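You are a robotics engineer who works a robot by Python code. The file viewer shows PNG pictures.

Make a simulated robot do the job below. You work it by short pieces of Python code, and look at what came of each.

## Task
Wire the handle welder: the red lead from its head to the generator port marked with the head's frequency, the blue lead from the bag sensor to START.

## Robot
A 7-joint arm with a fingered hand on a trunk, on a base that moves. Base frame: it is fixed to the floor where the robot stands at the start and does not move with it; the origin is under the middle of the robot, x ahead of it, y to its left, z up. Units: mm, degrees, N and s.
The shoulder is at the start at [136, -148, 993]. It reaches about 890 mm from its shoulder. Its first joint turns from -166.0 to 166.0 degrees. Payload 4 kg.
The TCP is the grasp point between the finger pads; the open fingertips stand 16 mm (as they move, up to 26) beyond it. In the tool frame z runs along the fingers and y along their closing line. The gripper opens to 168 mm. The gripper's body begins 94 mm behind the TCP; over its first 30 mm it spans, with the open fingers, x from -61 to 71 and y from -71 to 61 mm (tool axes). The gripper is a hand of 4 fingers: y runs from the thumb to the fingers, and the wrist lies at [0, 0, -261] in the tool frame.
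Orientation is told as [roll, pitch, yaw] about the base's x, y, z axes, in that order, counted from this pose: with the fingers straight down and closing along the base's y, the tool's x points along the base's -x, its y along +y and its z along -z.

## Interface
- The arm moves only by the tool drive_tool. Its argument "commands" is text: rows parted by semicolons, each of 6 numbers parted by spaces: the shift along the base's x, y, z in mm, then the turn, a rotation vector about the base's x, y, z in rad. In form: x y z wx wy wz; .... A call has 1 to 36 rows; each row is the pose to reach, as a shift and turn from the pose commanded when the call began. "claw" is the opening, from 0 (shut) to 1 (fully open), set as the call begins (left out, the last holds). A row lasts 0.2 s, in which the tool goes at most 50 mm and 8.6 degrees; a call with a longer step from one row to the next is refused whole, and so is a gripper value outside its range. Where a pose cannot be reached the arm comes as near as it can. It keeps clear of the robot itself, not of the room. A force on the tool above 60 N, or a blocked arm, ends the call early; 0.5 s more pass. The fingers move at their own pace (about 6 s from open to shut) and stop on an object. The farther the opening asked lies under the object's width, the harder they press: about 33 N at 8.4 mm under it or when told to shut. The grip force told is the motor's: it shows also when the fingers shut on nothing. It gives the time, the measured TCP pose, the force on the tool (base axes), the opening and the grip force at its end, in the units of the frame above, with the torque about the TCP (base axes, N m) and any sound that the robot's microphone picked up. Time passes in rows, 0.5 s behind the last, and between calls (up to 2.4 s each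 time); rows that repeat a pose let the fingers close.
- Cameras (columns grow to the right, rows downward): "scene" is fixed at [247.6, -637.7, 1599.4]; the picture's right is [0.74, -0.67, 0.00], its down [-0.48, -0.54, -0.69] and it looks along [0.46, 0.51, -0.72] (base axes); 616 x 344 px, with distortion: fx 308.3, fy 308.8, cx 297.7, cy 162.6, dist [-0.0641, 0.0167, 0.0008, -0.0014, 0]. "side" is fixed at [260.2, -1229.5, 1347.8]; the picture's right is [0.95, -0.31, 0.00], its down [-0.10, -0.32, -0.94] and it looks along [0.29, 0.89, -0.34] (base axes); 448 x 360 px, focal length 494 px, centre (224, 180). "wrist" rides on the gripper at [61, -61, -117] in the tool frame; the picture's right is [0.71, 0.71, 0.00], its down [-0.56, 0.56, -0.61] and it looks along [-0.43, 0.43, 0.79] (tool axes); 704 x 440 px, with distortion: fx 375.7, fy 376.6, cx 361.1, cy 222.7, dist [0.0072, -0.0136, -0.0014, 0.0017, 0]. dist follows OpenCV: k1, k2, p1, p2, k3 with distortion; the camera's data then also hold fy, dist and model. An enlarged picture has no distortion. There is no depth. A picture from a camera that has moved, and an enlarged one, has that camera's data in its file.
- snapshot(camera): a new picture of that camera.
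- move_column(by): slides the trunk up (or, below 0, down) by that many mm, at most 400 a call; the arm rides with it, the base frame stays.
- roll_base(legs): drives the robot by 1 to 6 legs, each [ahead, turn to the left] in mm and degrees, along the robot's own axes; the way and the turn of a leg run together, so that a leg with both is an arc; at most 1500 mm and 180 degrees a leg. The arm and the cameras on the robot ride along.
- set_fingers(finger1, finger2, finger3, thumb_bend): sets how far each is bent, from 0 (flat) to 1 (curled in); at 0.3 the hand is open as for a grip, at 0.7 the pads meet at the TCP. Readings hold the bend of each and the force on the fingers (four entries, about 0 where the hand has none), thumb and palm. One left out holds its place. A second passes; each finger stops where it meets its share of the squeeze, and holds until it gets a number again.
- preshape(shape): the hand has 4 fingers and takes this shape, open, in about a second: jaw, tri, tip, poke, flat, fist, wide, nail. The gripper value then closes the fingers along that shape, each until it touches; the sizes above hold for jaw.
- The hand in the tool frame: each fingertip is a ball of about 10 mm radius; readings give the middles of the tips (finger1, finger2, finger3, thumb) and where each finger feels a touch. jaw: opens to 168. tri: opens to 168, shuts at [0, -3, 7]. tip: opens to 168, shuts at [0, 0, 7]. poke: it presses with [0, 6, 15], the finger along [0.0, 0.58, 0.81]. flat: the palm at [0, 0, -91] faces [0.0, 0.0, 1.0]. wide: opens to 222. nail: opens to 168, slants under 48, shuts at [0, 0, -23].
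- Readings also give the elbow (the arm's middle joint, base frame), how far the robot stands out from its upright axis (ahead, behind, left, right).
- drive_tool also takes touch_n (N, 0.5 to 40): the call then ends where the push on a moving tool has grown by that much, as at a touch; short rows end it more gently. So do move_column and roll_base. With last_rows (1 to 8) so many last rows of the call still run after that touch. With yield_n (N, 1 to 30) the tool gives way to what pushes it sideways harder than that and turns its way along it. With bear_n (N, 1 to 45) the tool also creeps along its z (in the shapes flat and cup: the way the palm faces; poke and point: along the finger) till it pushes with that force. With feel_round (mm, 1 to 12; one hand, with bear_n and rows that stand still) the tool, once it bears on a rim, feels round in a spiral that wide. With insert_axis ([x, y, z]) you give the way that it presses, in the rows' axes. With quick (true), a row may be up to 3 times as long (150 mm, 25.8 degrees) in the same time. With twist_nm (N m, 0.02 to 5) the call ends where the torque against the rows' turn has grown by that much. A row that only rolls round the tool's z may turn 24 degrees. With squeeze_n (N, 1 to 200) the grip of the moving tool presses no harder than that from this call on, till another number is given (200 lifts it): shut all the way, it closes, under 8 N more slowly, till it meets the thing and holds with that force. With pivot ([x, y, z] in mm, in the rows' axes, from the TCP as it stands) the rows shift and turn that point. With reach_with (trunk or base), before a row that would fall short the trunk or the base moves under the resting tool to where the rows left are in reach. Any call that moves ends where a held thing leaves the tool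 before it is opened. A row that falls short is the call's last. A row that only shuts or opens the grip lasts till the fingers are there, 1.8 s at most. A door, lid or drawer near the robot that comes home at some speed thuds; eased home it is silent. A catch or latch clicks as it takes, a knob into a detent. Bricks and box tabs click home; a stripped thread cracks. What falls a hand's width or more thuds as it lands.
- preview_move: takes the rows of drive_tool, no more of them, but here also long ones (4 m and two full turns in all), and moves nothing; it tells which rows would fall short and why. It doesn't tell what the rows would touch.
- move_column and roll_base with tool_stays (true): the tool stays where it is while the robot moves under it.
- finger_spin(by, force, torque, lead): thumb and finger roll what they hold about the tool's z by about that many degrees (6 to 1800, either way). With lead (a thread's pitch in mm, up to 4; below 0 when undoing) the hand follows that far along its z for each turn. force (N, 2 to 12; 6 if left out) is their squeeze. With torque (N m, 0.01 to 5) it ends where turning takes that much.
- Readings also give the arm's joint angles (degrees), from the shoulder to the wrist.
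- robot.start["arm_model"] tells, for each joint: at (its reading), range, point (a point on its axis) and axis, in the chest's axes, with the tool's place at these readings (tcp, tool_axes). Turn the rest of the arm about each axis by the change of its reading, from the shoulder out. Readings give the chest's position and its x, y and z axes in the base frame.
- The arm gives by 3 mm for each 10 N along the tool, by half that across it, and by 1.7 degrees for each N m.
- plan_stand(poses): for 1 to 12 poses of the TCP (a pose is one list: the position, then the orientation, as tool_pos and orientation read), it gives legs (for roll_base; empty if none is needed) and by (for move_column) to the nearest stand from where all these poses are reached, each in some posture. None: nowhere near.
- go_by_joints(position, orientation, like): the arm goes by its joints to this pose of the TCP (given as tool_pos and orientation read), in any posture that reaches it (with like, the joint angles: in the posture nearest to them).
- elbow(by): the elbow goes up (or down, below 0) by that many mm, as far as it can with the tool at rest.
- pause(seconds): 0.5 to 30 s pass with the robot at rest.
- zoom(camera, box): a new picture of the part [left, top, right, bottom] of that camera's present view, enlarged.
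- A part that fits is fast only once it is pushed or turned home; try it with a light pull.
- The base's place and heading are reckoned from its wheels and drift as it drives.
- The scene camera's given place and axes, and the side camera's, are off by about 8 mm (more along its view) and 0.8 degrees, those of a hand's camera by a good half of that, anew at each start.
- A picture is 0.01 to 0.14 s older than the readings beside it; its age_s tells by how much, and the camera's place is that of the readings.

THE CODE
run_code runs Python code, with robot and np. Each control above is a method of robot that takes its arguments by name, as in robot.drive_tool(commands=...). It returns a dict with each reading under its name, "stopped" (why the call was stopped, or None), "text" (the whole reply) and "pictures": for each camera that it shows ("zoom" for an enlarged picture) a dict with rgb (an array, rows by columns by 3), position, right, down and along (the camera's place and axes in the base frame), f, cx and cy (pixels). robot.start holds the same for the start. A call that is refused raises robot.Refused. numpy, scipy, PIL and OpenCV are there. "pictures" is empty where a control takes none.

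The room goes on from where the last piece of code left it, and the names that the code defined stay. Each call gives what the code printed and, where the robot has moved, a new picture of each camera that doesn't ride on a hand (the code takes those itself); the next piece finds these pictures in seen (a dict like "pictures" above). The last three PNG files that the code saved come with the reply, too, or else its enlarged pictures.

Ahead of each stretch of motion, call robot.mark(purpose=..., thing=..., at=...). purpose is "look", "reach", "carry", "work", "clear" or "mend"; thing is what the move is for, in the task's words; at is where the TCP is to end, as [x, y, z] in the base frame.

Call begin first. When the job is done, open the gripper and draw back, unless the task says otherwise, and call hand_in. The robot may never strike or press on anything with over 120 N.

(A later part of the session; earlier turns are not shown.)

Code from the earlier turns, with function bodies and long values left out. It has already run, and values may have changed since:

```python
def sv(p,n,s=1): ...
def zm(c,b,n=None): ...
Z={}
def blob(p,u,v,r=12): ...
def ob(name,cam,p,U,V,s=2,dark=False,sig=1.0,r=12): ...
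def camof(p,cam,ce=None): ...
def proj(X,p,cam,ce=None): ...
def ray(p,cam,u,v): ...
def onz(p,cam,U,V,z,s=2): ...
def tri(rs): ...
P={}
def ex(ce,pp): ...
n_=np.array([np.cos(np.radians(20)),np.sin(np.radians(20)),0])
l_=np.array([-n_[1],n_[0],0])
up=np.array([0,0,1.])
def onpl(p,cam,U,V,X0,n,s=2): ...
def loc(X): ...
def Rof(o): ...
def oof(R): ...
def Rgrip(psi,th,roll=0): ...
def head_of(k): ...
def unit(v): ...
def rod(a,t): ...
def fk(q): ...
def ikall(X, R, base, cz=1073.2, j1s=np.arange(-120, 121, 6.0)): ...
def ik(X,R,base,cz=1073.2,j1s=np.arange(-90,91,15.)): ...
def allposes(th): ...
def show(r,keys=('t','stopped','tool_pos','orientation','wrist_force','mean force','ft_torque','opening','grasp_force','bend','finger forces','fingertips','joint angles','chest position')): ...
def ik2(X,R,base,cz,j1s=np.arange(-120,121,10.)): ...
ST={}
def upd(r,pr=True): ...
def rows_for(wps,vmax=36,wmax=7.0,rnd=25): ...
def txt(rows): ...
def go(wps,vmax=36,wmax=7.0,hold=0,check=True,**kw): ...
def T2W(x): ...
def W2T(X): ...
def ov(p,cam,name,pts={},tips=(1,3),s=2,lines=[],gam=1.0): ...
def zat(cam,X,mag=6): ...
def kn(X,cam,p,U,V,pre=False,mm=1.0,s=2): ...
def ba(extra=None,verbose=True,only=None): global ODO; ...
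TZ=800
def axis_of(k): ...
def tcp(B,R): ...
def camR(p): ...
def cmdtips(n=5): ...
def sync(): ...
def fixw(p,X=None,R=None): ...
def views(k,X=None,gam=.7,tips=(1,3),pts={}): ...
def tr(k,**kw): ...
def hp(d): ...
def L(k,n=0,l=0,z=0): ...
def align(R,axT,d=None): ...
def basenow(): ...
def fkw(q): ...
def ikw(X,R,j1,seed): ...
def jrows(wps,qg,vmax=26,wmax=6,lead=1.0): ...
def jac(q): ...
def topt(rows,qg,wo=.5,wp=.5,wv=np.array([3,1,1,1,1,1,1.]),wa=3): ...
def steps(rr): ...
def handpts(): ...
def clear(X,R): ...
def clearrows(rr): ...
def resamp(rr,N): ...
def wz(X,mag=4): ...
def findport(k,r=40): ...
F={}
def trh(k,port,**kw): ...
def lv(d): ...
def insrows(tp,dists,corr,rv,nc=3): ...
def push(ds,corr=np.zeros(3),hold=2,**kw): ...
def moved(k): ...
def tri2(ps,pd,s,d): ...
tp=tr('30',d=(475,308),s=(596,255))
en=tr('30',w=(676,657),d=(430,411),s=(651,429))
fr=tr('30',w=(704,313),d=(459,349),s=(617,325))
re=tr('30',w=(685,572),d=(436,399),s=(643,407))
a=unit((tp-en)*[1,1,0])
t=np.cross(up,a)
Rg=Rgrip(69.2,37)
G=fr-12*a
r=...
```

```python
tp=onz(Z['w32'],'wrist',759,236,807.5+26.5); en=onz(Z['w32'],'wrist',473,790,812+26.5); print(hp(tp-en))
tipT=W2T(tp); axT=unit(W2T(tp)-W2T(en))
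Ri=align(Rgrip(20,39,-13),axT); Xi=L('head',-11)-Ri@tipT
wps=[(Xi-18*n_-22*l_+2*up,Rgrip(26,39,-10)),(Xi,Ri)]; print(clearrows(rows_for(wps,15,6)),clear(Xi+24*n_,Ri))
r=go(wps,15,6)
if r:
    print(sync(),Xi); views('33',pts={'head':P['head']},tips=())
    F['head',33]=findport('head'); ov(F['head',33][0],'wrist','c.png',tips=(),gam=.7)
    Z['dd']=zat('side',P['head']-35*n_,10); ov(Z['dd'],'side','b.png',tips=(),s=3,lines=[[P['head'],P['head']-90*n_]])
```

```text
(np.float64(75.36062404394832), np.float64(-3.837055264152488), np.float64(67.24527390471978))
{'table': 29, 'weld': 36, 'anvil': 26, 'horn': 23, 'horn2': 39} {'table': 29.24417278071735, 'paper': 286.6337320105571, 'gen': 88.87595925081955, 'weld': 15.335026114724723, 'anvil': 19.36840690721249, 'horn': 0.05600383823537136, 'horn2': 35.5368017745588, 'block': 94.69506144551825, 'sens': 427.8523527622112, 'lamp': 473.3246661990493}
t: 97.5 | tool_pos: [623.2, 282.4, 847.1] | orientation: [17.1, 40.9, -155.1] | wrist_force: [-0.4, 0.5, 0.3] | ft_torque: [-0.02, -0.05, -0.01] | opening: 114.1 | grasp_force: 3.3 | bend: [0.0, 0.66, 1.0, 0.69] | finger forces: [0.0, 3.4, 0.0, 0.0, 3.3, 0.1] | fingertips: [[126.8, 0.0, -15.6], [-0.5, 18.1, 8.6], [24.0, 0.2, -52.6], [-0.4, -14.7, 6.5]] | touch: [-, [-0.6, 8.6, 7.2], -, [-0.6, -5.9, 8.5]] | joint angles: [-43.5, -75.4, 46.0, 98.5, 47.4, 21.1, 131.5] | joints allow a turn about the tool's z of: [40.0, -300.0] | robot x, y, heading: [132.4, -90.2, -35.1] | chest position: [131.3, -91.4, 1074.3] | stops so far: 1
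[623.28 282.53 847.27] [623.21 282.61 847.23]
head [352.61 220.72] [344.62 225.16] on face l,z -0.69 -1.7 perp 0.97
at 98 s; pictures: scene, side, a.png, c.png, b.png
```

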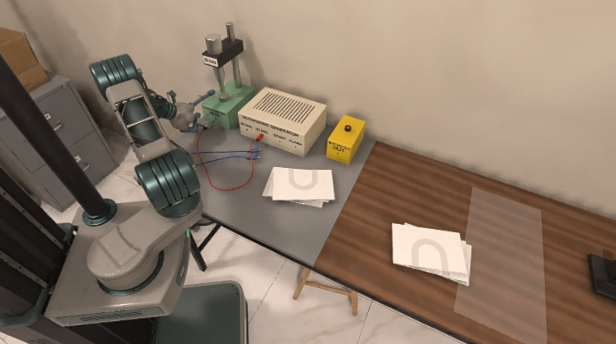

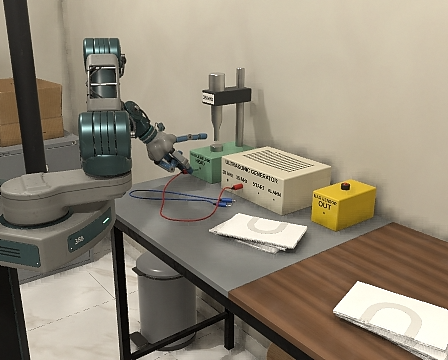

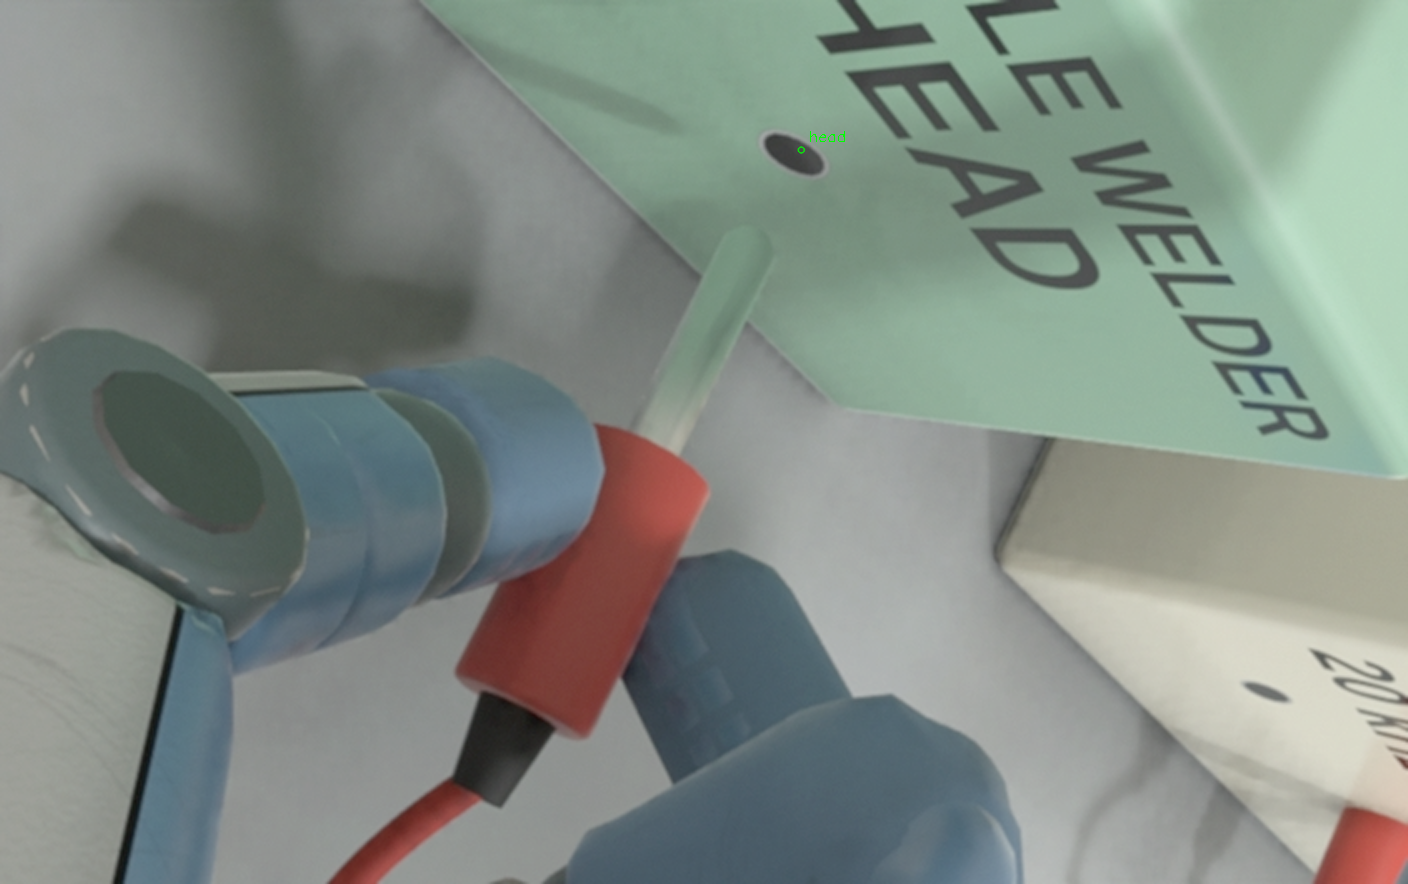

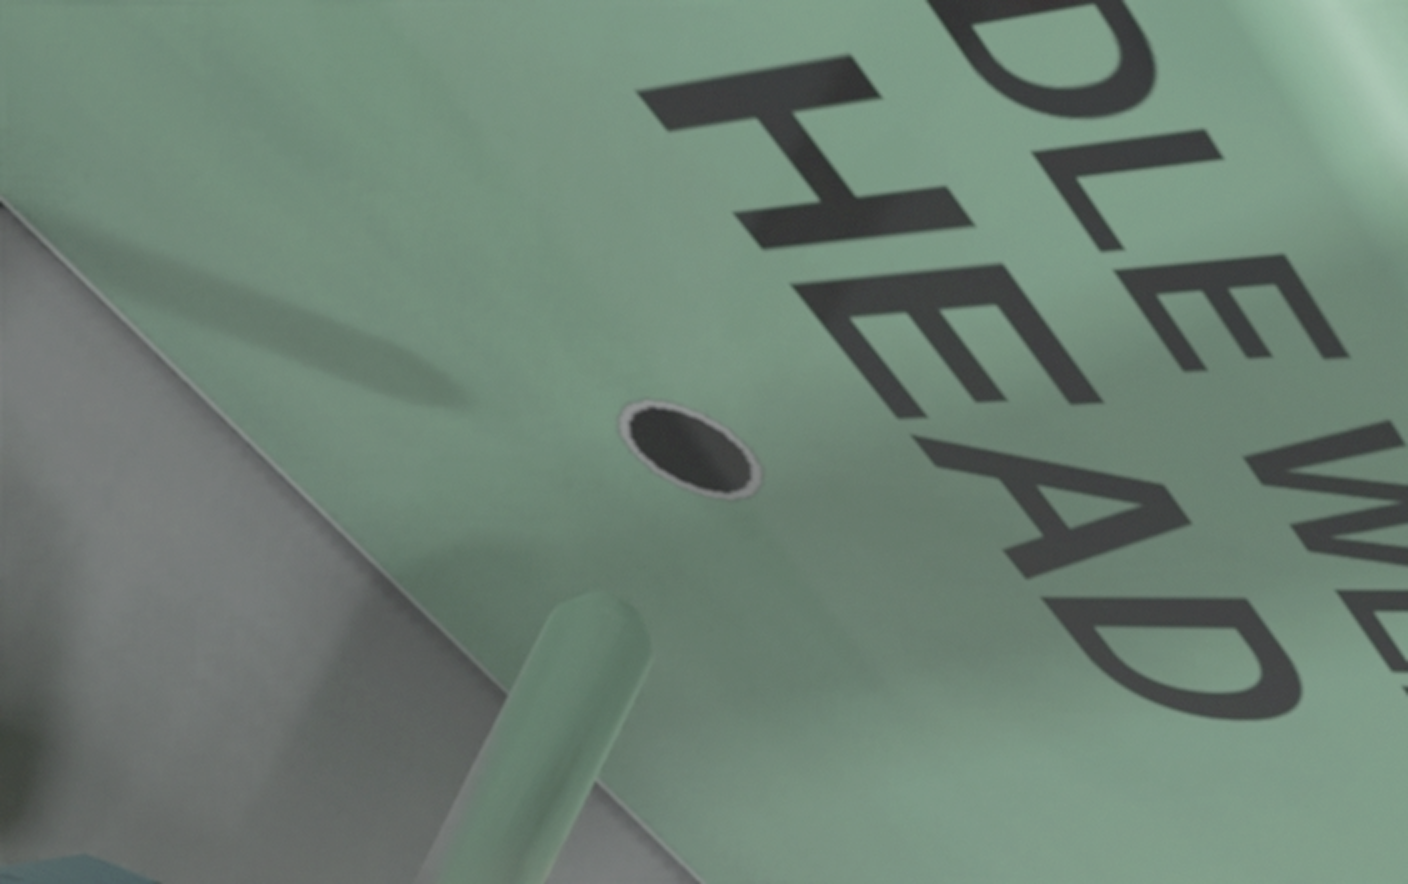

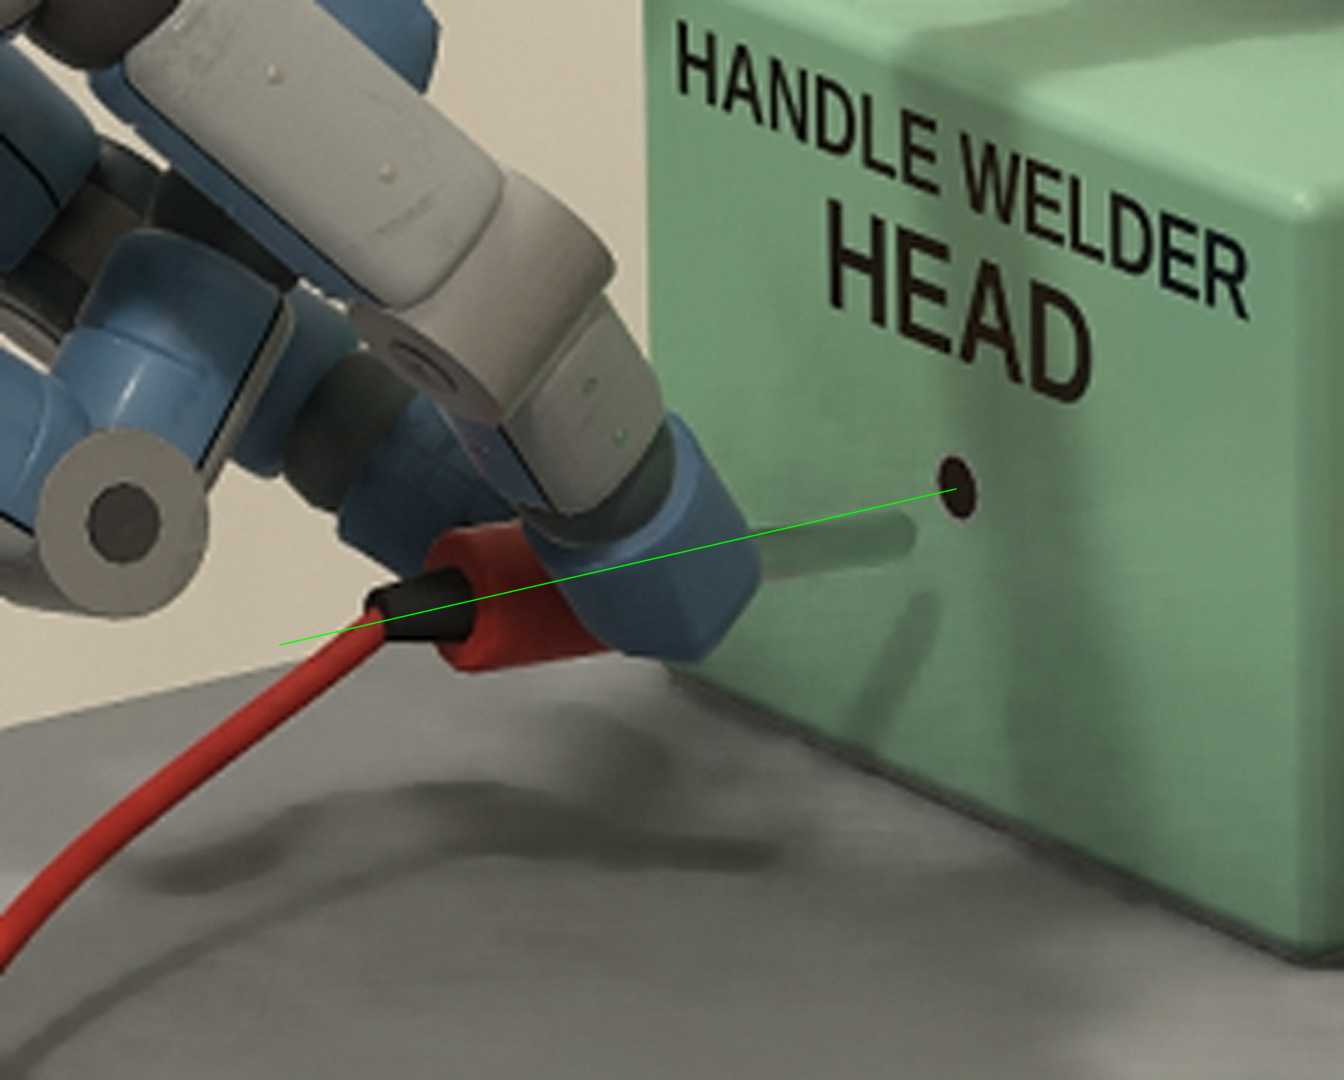

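```python
def meas(k,port,tw,td,ew,ed):
    H=trh(k,port)
    tp,e=tri([ray(F[port,int(k)][0],'wrist',tw[0]/2,tw[1]/2),ray(Z['dd'],'side',td[0]/3,td[1]/3)])
    en,e2=tri([ray(Z['w'+k],'wrist',ew[0]/2,ew[1]/2),ray(Z['dd'],'side',ed[0]/3,ed[1]/3)])
    print(e,e2,np.array(hp(tp-en)),'tip-hole',lv(tp-H),'tool',W2T(tp),W2T(en)); return H,tp,en
def portviews(k,port):
    views(k,pts={},tips=())
    F[port,int(k)]=findport(port); ov(F[port,int(k)][0],'wrist','c.png',tips=(),gam=.7)
    Z['dd']=zat('side',P[port]-35*n_,10); ov(Z['dd'],'side','b.png',tips=(),s=3,lines=[[P[port],P[port]-90*n_]])
    c,d=ray(F[port,int(k)][0],'wrist',*F[port,int(k)][1]); Hw=c+d*((P[port]-c)@d); ov(Z['w'+k],'wrist','a.png',tips=(),lines=[[Hw,Hw-90*n_]],gam=.7)
H,tp,en=meas('33','head',(616,607),(908,530),(477,793),(381,611))
tipT=W2T(tp); axT=unit(W2T(tp)-W2T(en))
Ri=rod(n_,np.radians(-6))@align(ST['R'],axT); Xi=H-5.5*n_-Ri@tipT; print(oof(Ri),{k:round(v) for k,v in clear(Xi+18*n_,Ri).items()})
r=go([(Xi,Ri)],5,2.5)
if r: print(sync(),Xi); portviews('34','head')
```

```text
hole [677.26 298.38 838.71] [0.54, 0.54] [-0.35 -0.03 -0.25]
[0.47, 0.47] [0.71, 0.71] [18.18 -3.3  69.07] tip-hole [-8.46 -2.52 -2.55] tool [28.24 -1.81 40.42] [-20.92   4.54  -7.68]
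[  25.74   43.15 -147.32] {'table': 28, 'paper': 292, 'gen': 94, 'weld': 19, 'anvil': 23, 'horn': 16, 'horn2': 34, 'block': 94, 'sens': 434, 'lamp': 480}
t: 98.9 | tool_pos: [624.5, 286.4, 847.6] | orientation: [25.7, 43.3, -147.1] | wrist_force: [0.2, 0.3, -0.1] | ft_torque: [-0.01, 0.03, 0.03] | opening: 114.1 | grasp_force: 3.0 | bend: [0.0, 0.66, 1.0, 0.69] | finger forces: [0.0, 3.4, 0.0, 0.0, 3.4, 0.1] | fingertips: [[126.8, 0.0, -15.6], [-0.5, 18.1, 8.6], [24.0, 0.2, -52.6], [-0.4, -14.7, 6.5]] | touch: [-, [-0.8, 9.2, 8.1], -, [-1.1, -5.4, 8.9]] | joint angles: [-46.6, -75.0, 49.8, 97.8, 53.3, 19.6, 129.0] | joints allow a turn about the tool's z of: [90.0, -300.0] | robot x, y, heading: [132.4, -90.2, -35.1] | chest position: [131.3, -91.3, 1074.3] | stops so far: 1
[624.9  285.13 846.46] [624.74 285.03 846.53]
head [355.2  222.53] [351.42 225.08] on face l,z -0.45 -0.78 perp 0.49
at 99 s; pictures: scene, side, c.png, b.png, a.png
```

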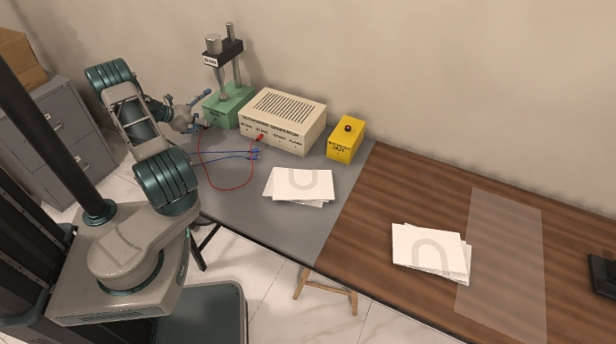

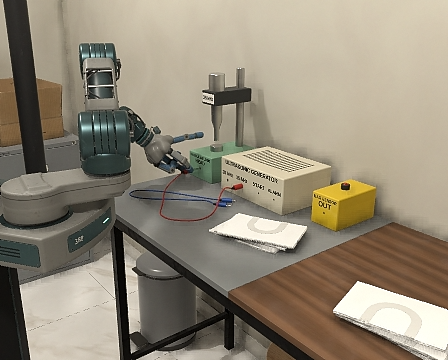

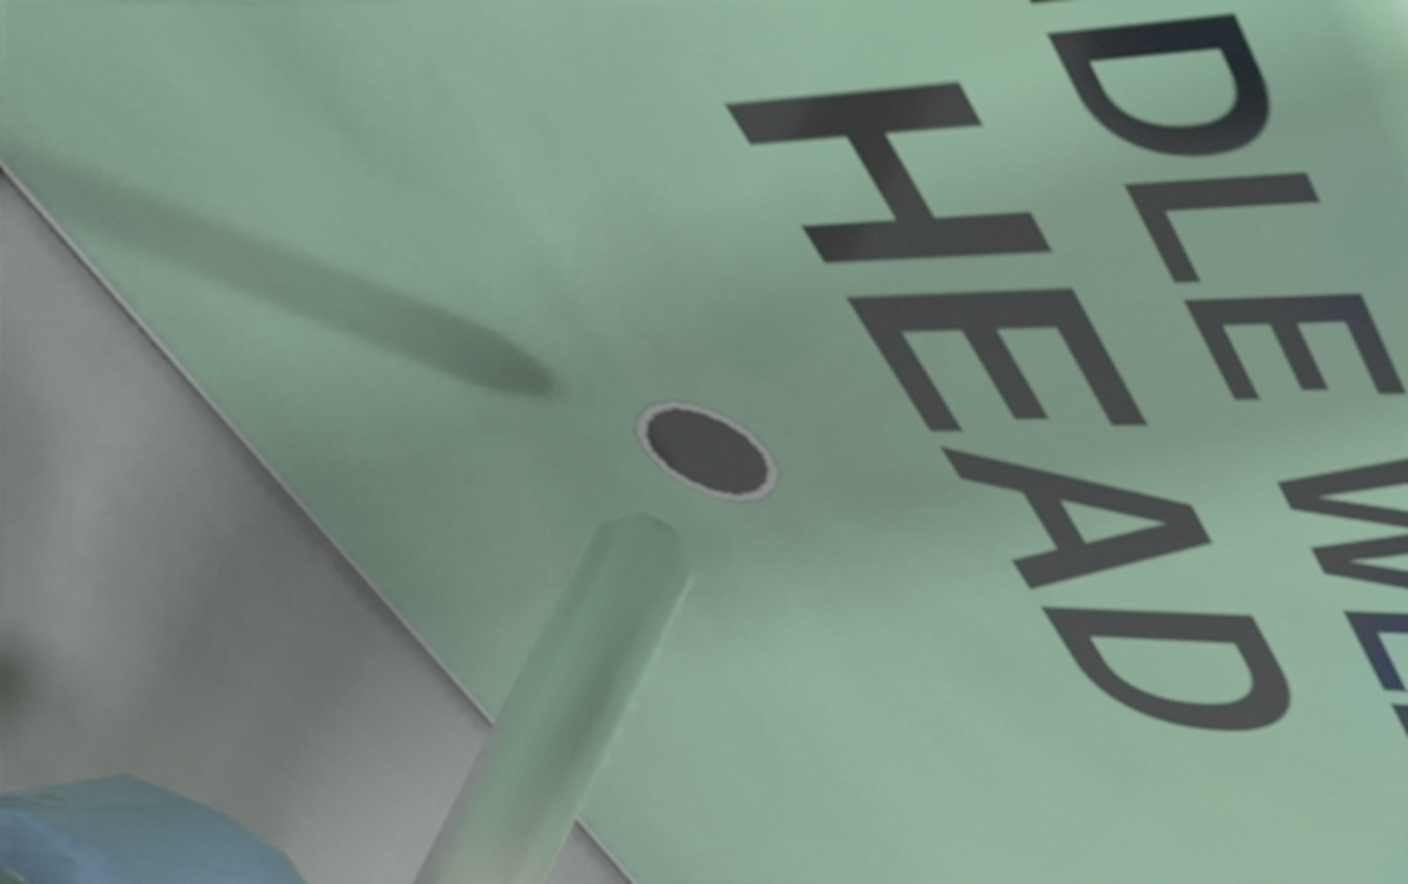

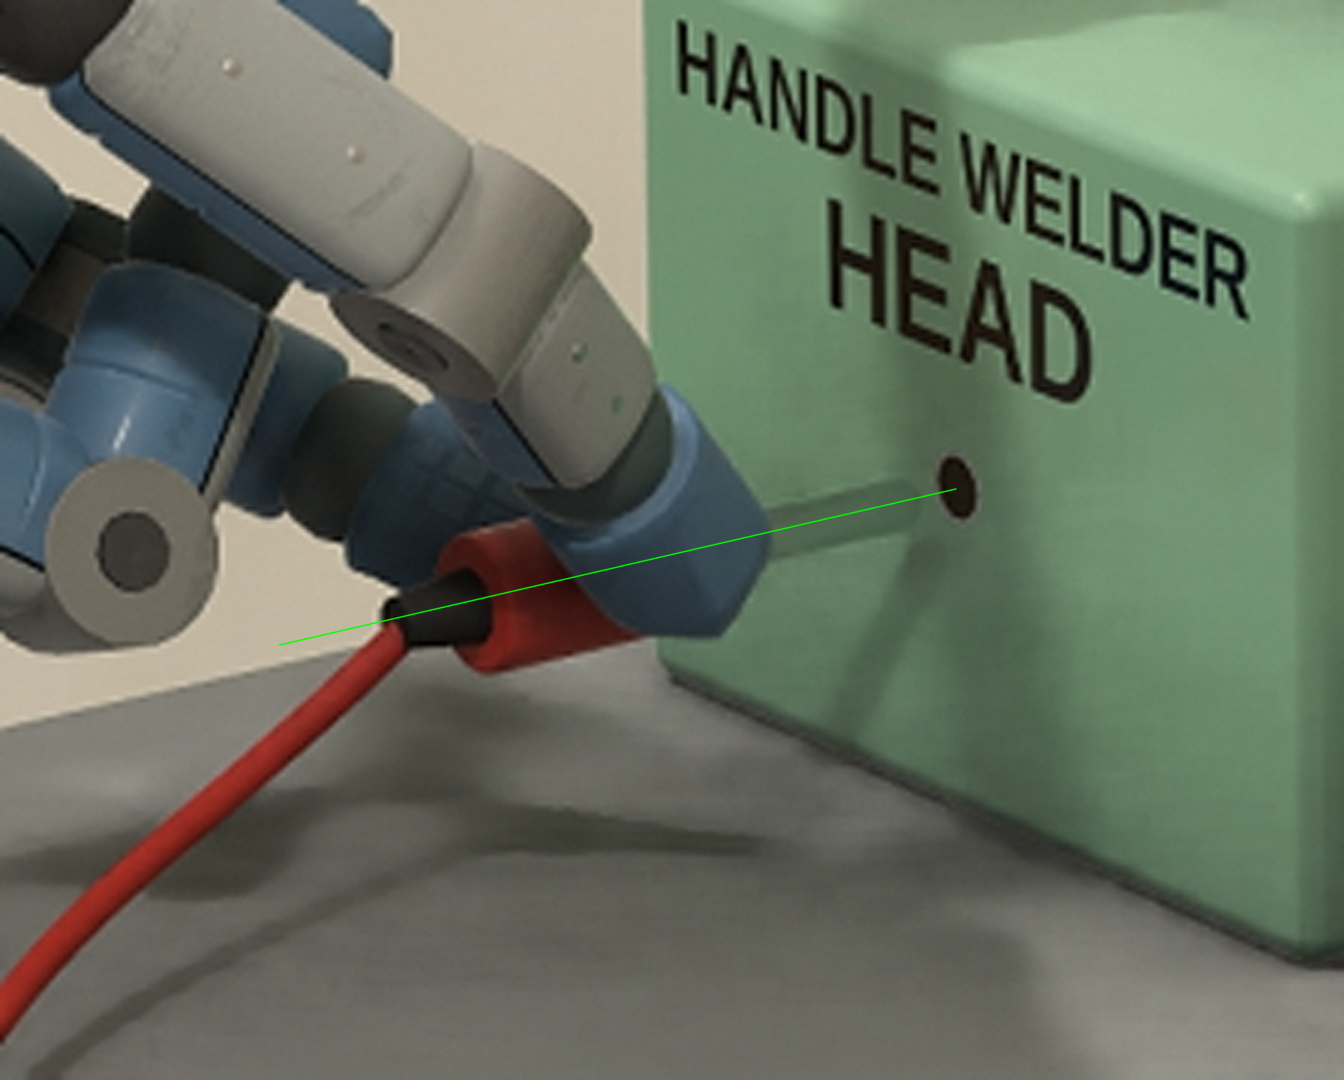

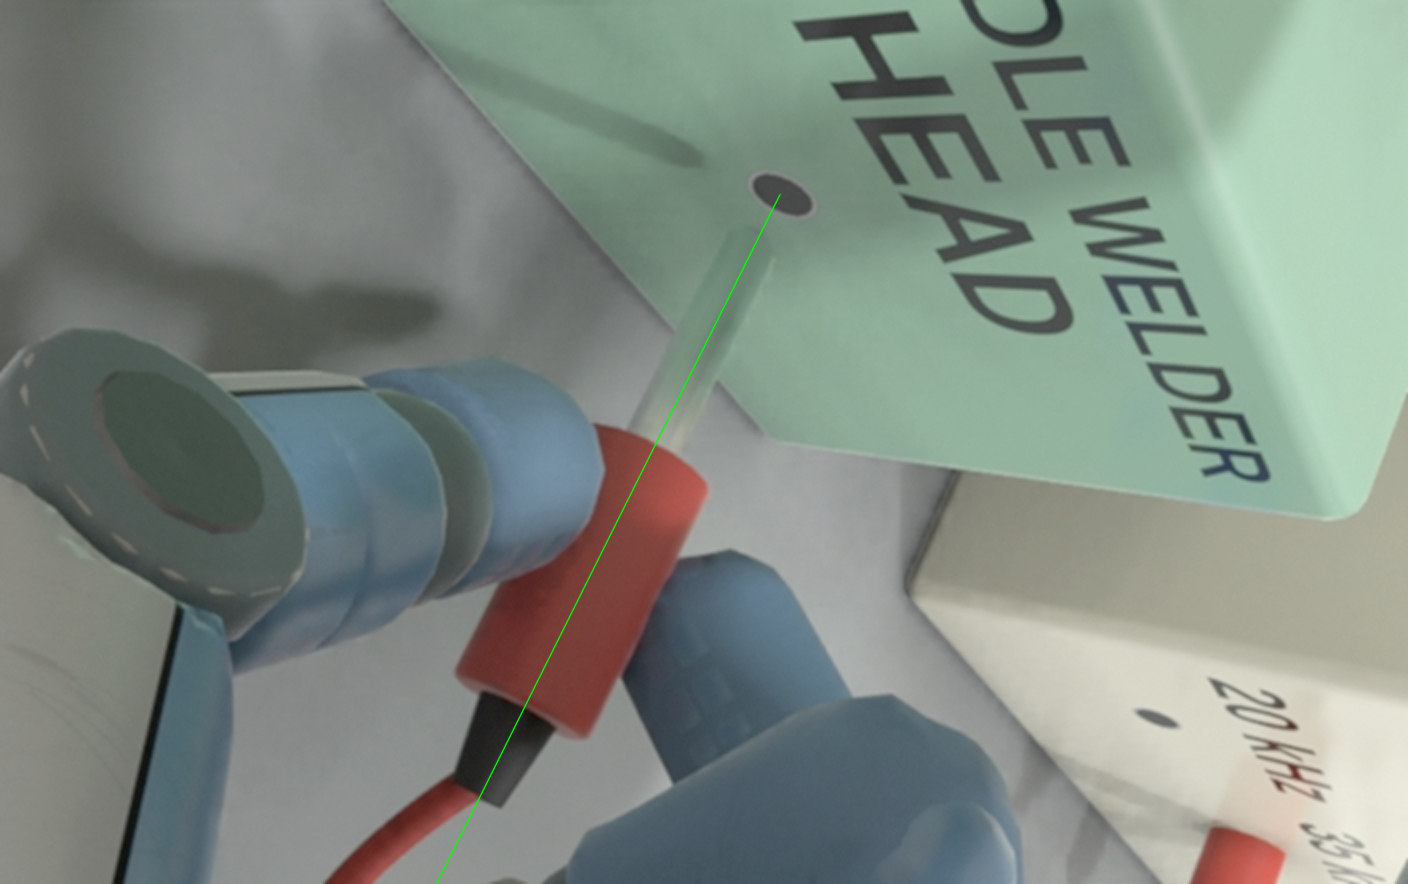

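```python
H,tp,en=meas('34','head',(657,528),(915,499),(477,793),(395,619))
robot.mark(purpose='work',thing='red lead plug into the HEAD port',at=[float(x) for x in ST['X']+19*n_])
XS=ST['X'].copy(); d=H-tp; corr=d-(d@n_)*n_
push([1.5,3,4.5,5.7,7,8.5,10.5,13,15.5,17.5,19],corr,hold=0,touch_n=4.5); views('35',tips=())
```

```text
hole [677.45 298.33 838.86] [0.3, 0.3] [-0.17 -0.08 -0.09]
[0.28, 0.28] [0.3, 0.3] [19.87 -0.02 69.34] tip-hole [-5.53  0.27 -0.25] tool [28.06 -1.76 40.47] [-21.09   4.25  -8.07]
t: 101.6 | tool_pos: [640.8, 291.8, 848.3] | orientation: [25.7, 43.3, -147.1] | wrist_force: [-3.8, -1.1, -0.2] | ft_torque: [-0.02, 0.02, -0.02] | opening: 114.1 | grasp_force: 3.9 | bend: [0.0, 0.66, 1.0, 0.68] | finger forces: [0.1, 3.9, 0.0, 0.0, 3.7, 0.0] | fingertips: [[126.8, 0.0, -15.6], [-0.5, 18.1, 8.6], [24.0, 0.2, -52.6], [0.4, -12.4, 6.9]] | touch: [-, [-0.7, 9.1, 8.8], -, [-1.0, -5.3, 9.1]] | joint angles: [-47.1, -72.1, 51.0, 94.9, 52.8, 19.0, 126.2] | joints allow a turn about the tool's z of: [50.0, -300.0] | robot x, y, heading: [132.4, -90.2, -35.1] | chest position: [131.1, -91.4, 1074.3] | stops so far: 1
pos [18.79 -0.03 -0.  ] F [-3.95  0.27 -0.2 ] [0. 0. 0.]
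at 102 s; pictures: scene, side, a.png, b.png, c.png
```

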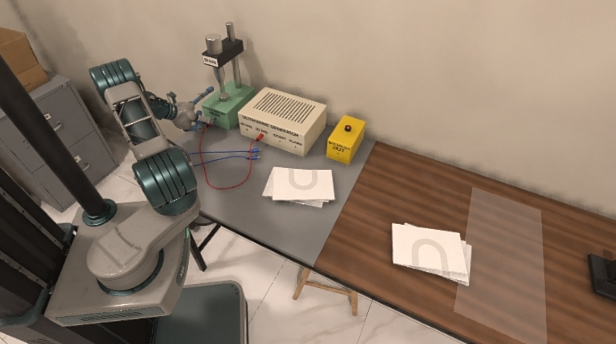

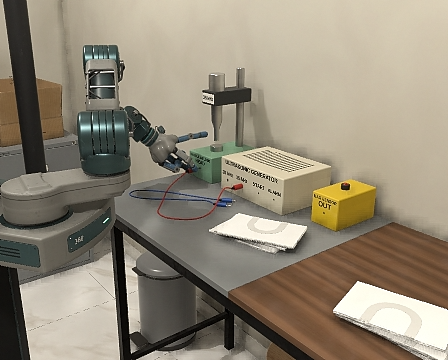

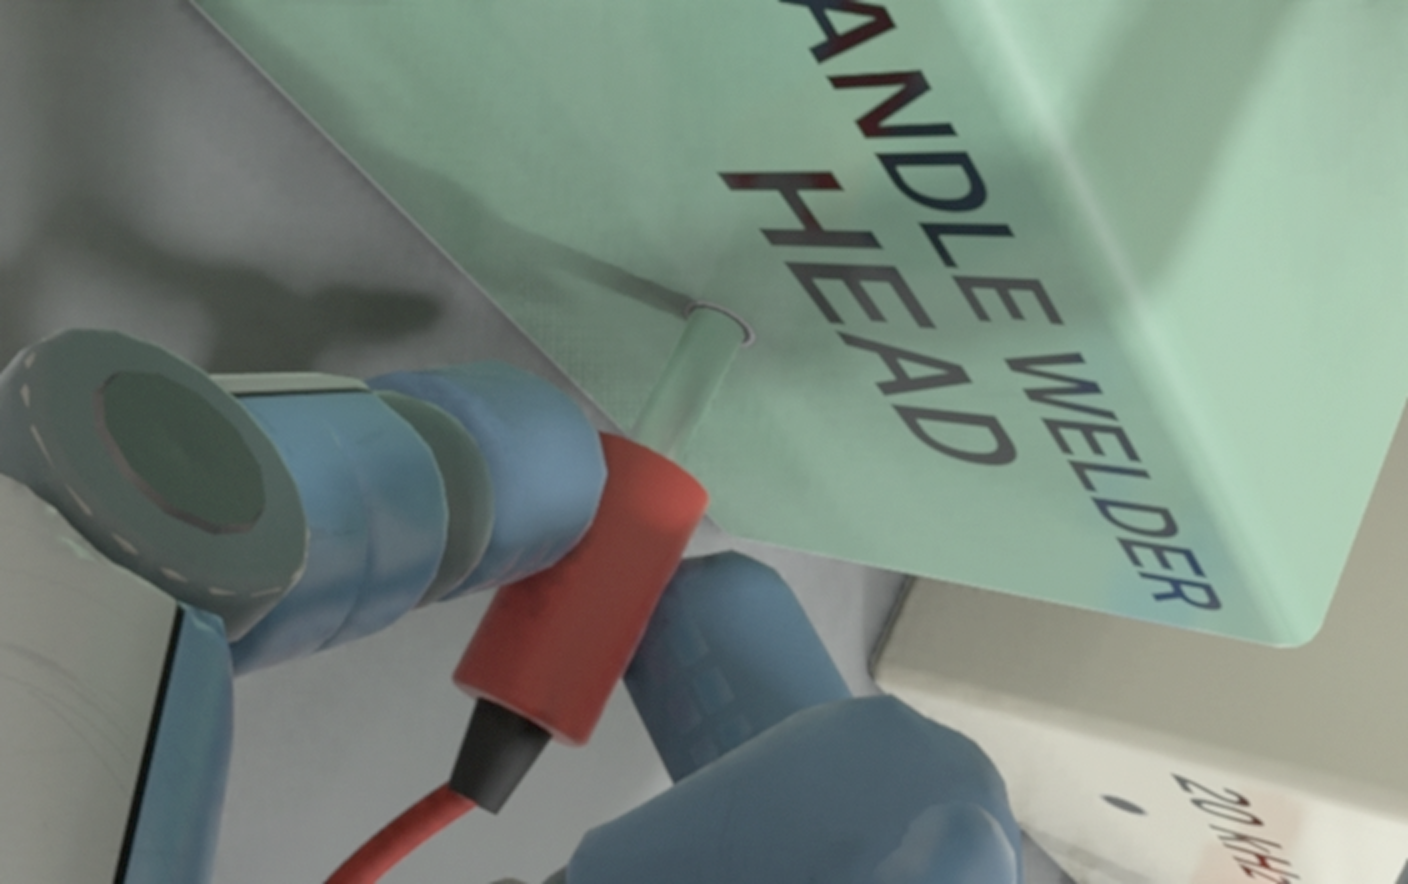

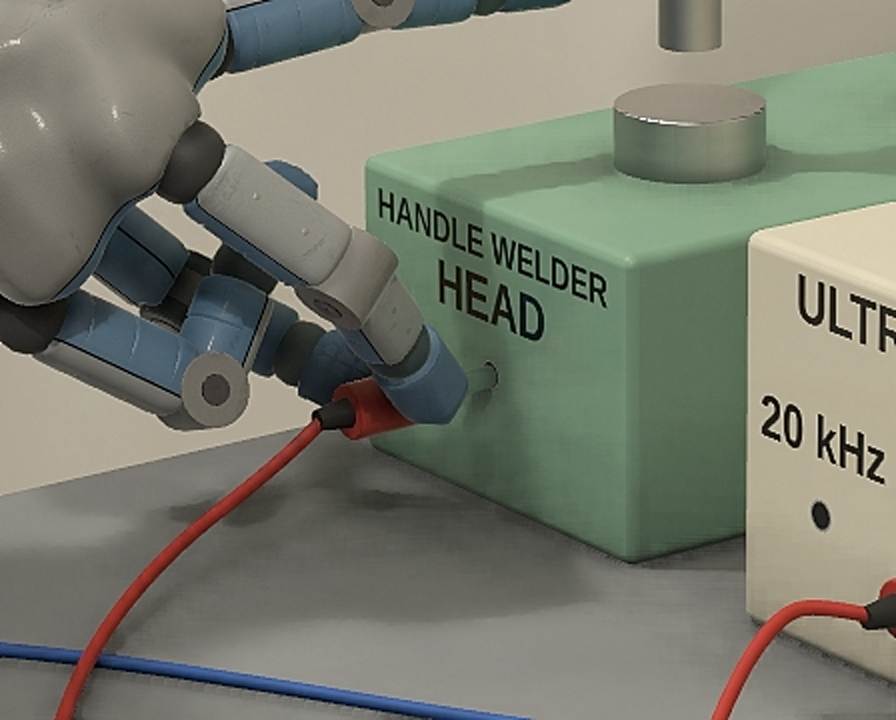

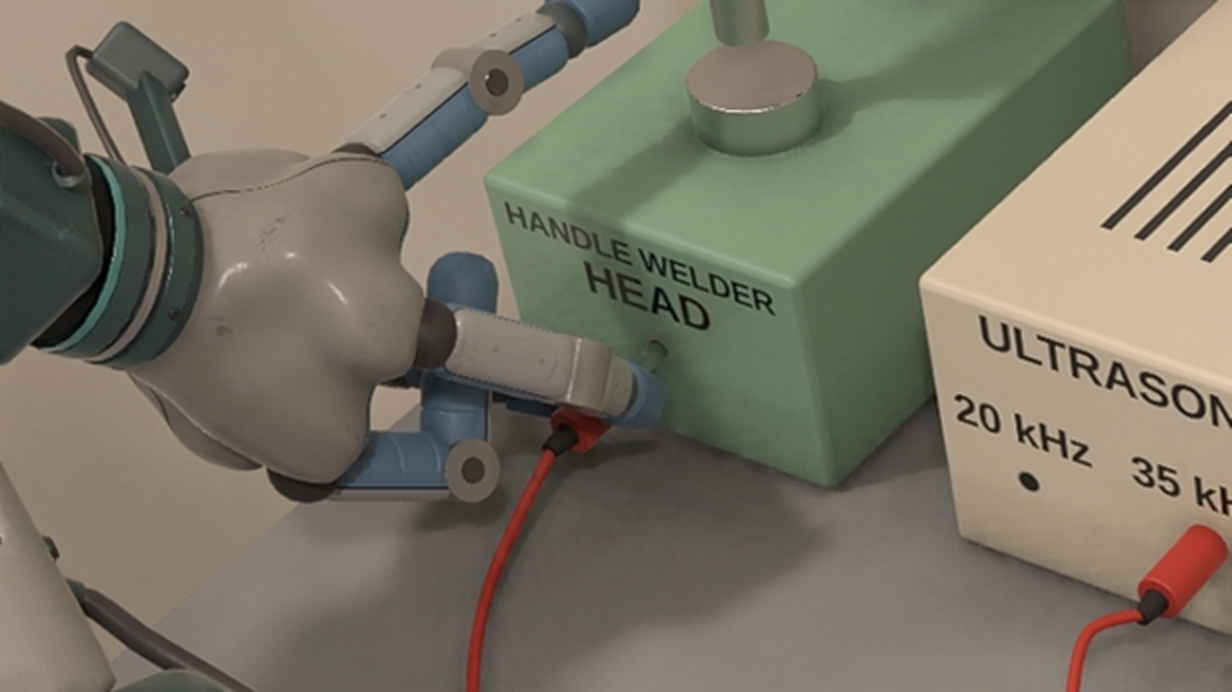

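```python
HH=H.copy(); Rk=Rgrip(20,41,-18); Xb=HH-58*n_-0.3*up-Rk@np.array([0,0,9.])
print({k:round(v) for k,v in clear(Xb+28*n_,Rk).items()})
robot.mark(purpose='reach',thing='rear of the red lead plug',at=[float(x) for x in Xb])
upd(robot.set_fingers(finger2=0.645,thumb_bend=0.645)); sync()
rr=rows_for([(Xb,Rk)],10,2); ff=ST['r']['finger forces']
if max(ff[1],ff[4])>0.4: rr=np.vstack([np.zeros((4,6)),rr])
upd(robot.drive_tool(commands=txt(rr),squeeze_n=200)); XS=sync().copy(); views('36')
```

```text
{'table': 27, 'paper': 286, 'gen': 87, 'weld': 19, 'anvil': 14, 'horn': 13, 'horn2': 42, 'block': 101, 'sens': 427, 'lamp': 472}
t: 102.9 | tool_pos: [642.2, 290.8, 845.7] | orientation: [25.7, 43.3, -147.1] | wrist_force: [-0.4, 0.4, 0.2] | mean force: [-0.48, -0.09, 0.12] | ft_torque: [-0.03, -0.01, 0.03] | opening: 115.2 | grasp_force: 0.0 | bend: [0.0, 0.64, 1.0, 0.64] | finger forces: [0.1, 0.0, 0.0, 0.0, 0.0, 0.0] | fingertips: [[126.8, 0.0, -15.6], [-0.3, 22.1, 7.5], [24.0, 0.2, -52.6], [0.0, -22.4, 6.9]] | joint angles: [-46.9, -72.2, 51.0, 95.0, 52.7, 18.8, 126.3] | robot x, y, heading: [132.4, -90.2, -35.1] | chest position: [131.3, -91.4, 1074.3] | stops so far: 1
t: 104.6 | tool_pos: [617.2, 278.0, 845.4] | orientation: [23.4, 38.5, -145.1] | wrist_force: [1.0, -0.3, 0.1] | ft_torque: [0.01, 0.0, 0.01] | opening: 115.3 | grasp_force: 0.1 | bend: [0.0, 0.64, 1.0, 0.64] | finger forces: [0.0, 0.0, 0.1, 0.0, 0.0, 0.0] | fingertips: [[126.8, 0.0, -15.6], [-0.1, 22.1, 5.8], [24.0, 0.2, -52.6], [0.0, -22.4, 6.9]] | joint angles: [-43.7, -76.5, 45.4, 101.1, 47.6, 20.1, 125.7] | joints allow a turn about the tool's z of: [50.0, -300.0] | robot x, y, heading: [132.4, -90.2, -35.1] | chest position: [131.3, -91.5, 1074.3] | stops so far: 1
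at 105 s; pictures: scene, side, a.png, b.png, c.png
```

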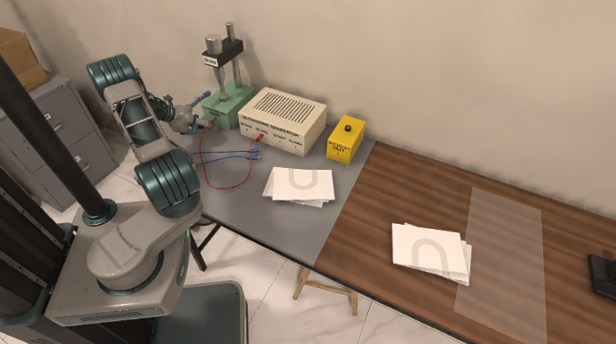

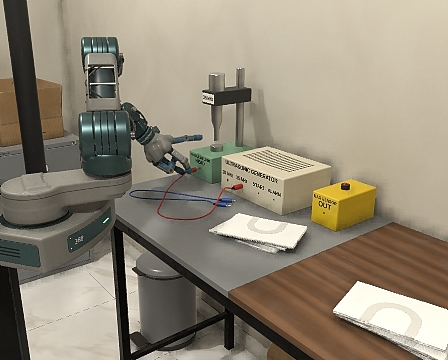

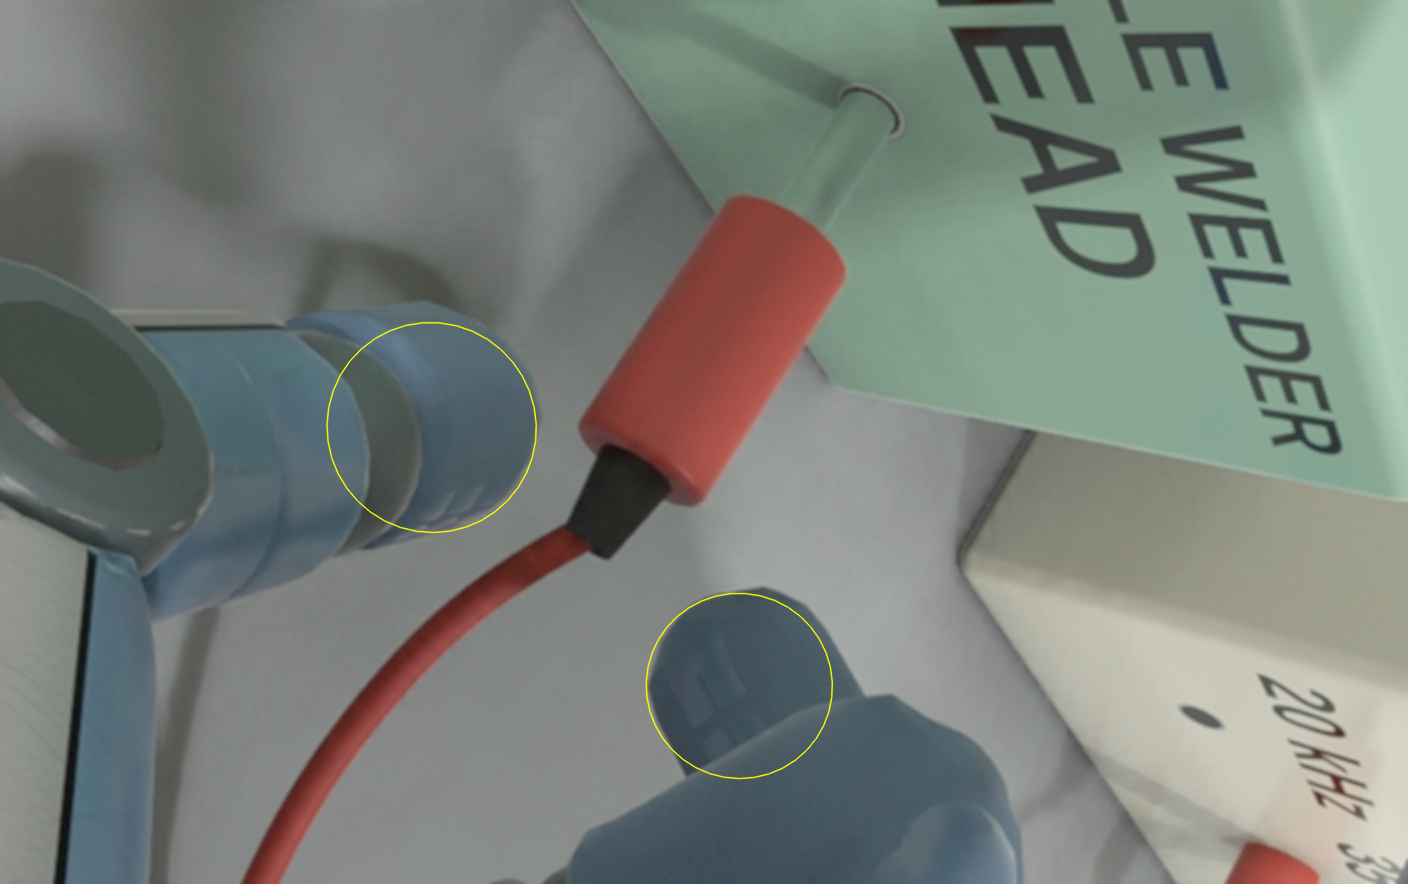

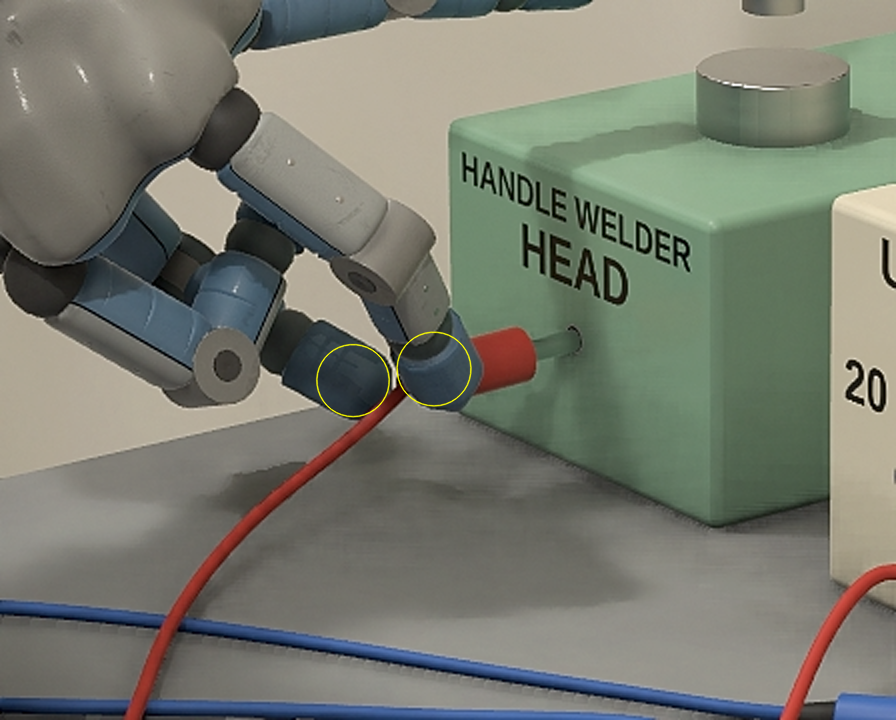

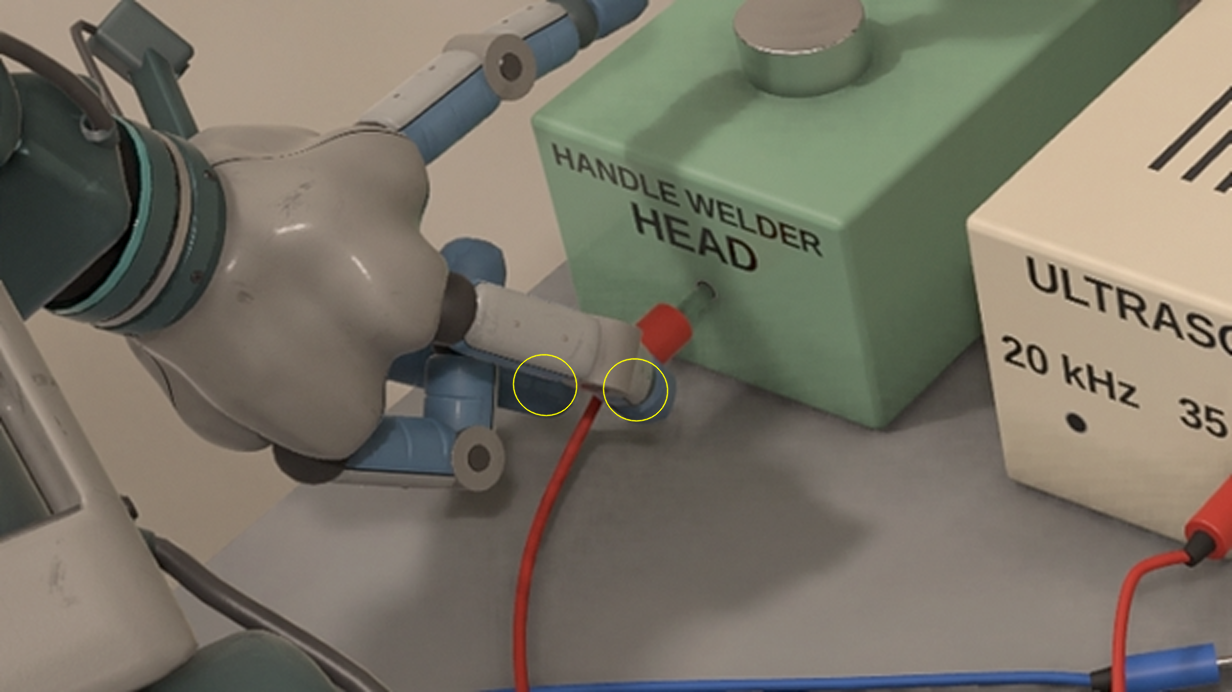

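```python
robot.mark(purpose='work',thing='red lead plug home in the HEAD port',at=[float(x) for x in Xb+23*n_])
upd(robot.set_fingers(finger2=0.697,thumb_bend=0.697)); sync()
push([1.5,3.5,6,8.5,11,13.5,16,18.5,21,23.5,26,28,30],touch_n=24,hold=1); views('37',tips=())
```

```text
t: 105.9 | tool_pos: [617.4, 278.5, 845.4] | orientation: [23.4, 38.5, -145.1] | wrist_force: [-0.6, -0.5, -0.9] | mean force: [0.0, 0.34, 0.02] | ft_torque: [-0.01, 0.03, 0.01] | opening: 114.0 | grasp_force: 0.2 | bend: [0.0, 0.69, 1.0, 0.69] | finger forces: [0.0, 0.2, 0.1, 0.0, 0.2, 0.1] | fingertips: [[126.8, 0.0, -15.6], [0.0, 12.1, 7.3], [24.0, 0.2, -52.6], [0.2, -11.8, 6.6]] | joint angles: [-43.7, -76.4, 45.4, 101.0, 47.6, 20.2, 125.7] | robot x, y, heading: [132.4, -90.2, -35.1] | chest position: [131.3, -91.4, 1074.3] | stops so far: 1
t: 108.8 | tool_pos: [639.1, 286.9, 846.7] | orientation: [23.5, 38.1, -145.1] | wrist_force: [-12.4, -5.1, 3.5] | ft_torque: [-0.02, -0.01, -0.03] | opening: 114.0 | grasp_force: 6.5 | bend: [0.0, 0.69, 1.0, 0.69] | finger forces: [0.1, 8.2, 0.0, 0.0, 5.4, 0.0] | fingertips: [[126.8, 0.0, -15.6], [-0.2, 11.4, 6.5], [24.0, 0.2, -52.6], [-0.2, -13.6, 7.4]] | touch: [-, [4.1, 5.9, 10.9], -, [3.6, -9.0, 10.6]] | joint angles: [-44.5, -72.1, 47.2, 96.7, 46.8, 20.1, 121.5] | joints allow a turn about the tool's z of: [100.0, -290.0] | robot x, y, heading: [132.4, -90.2, -35.1] | chest position: [131.3, -93.2, 1074.0] | heard: snap | stops so far: 1
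pos [29.8  -0.04  0.22] F [-13.4   -0.55   3.5 ] [0. 0. 0.]
at 109 s; pictures: scene, side, a.png, b.png, c.png
```

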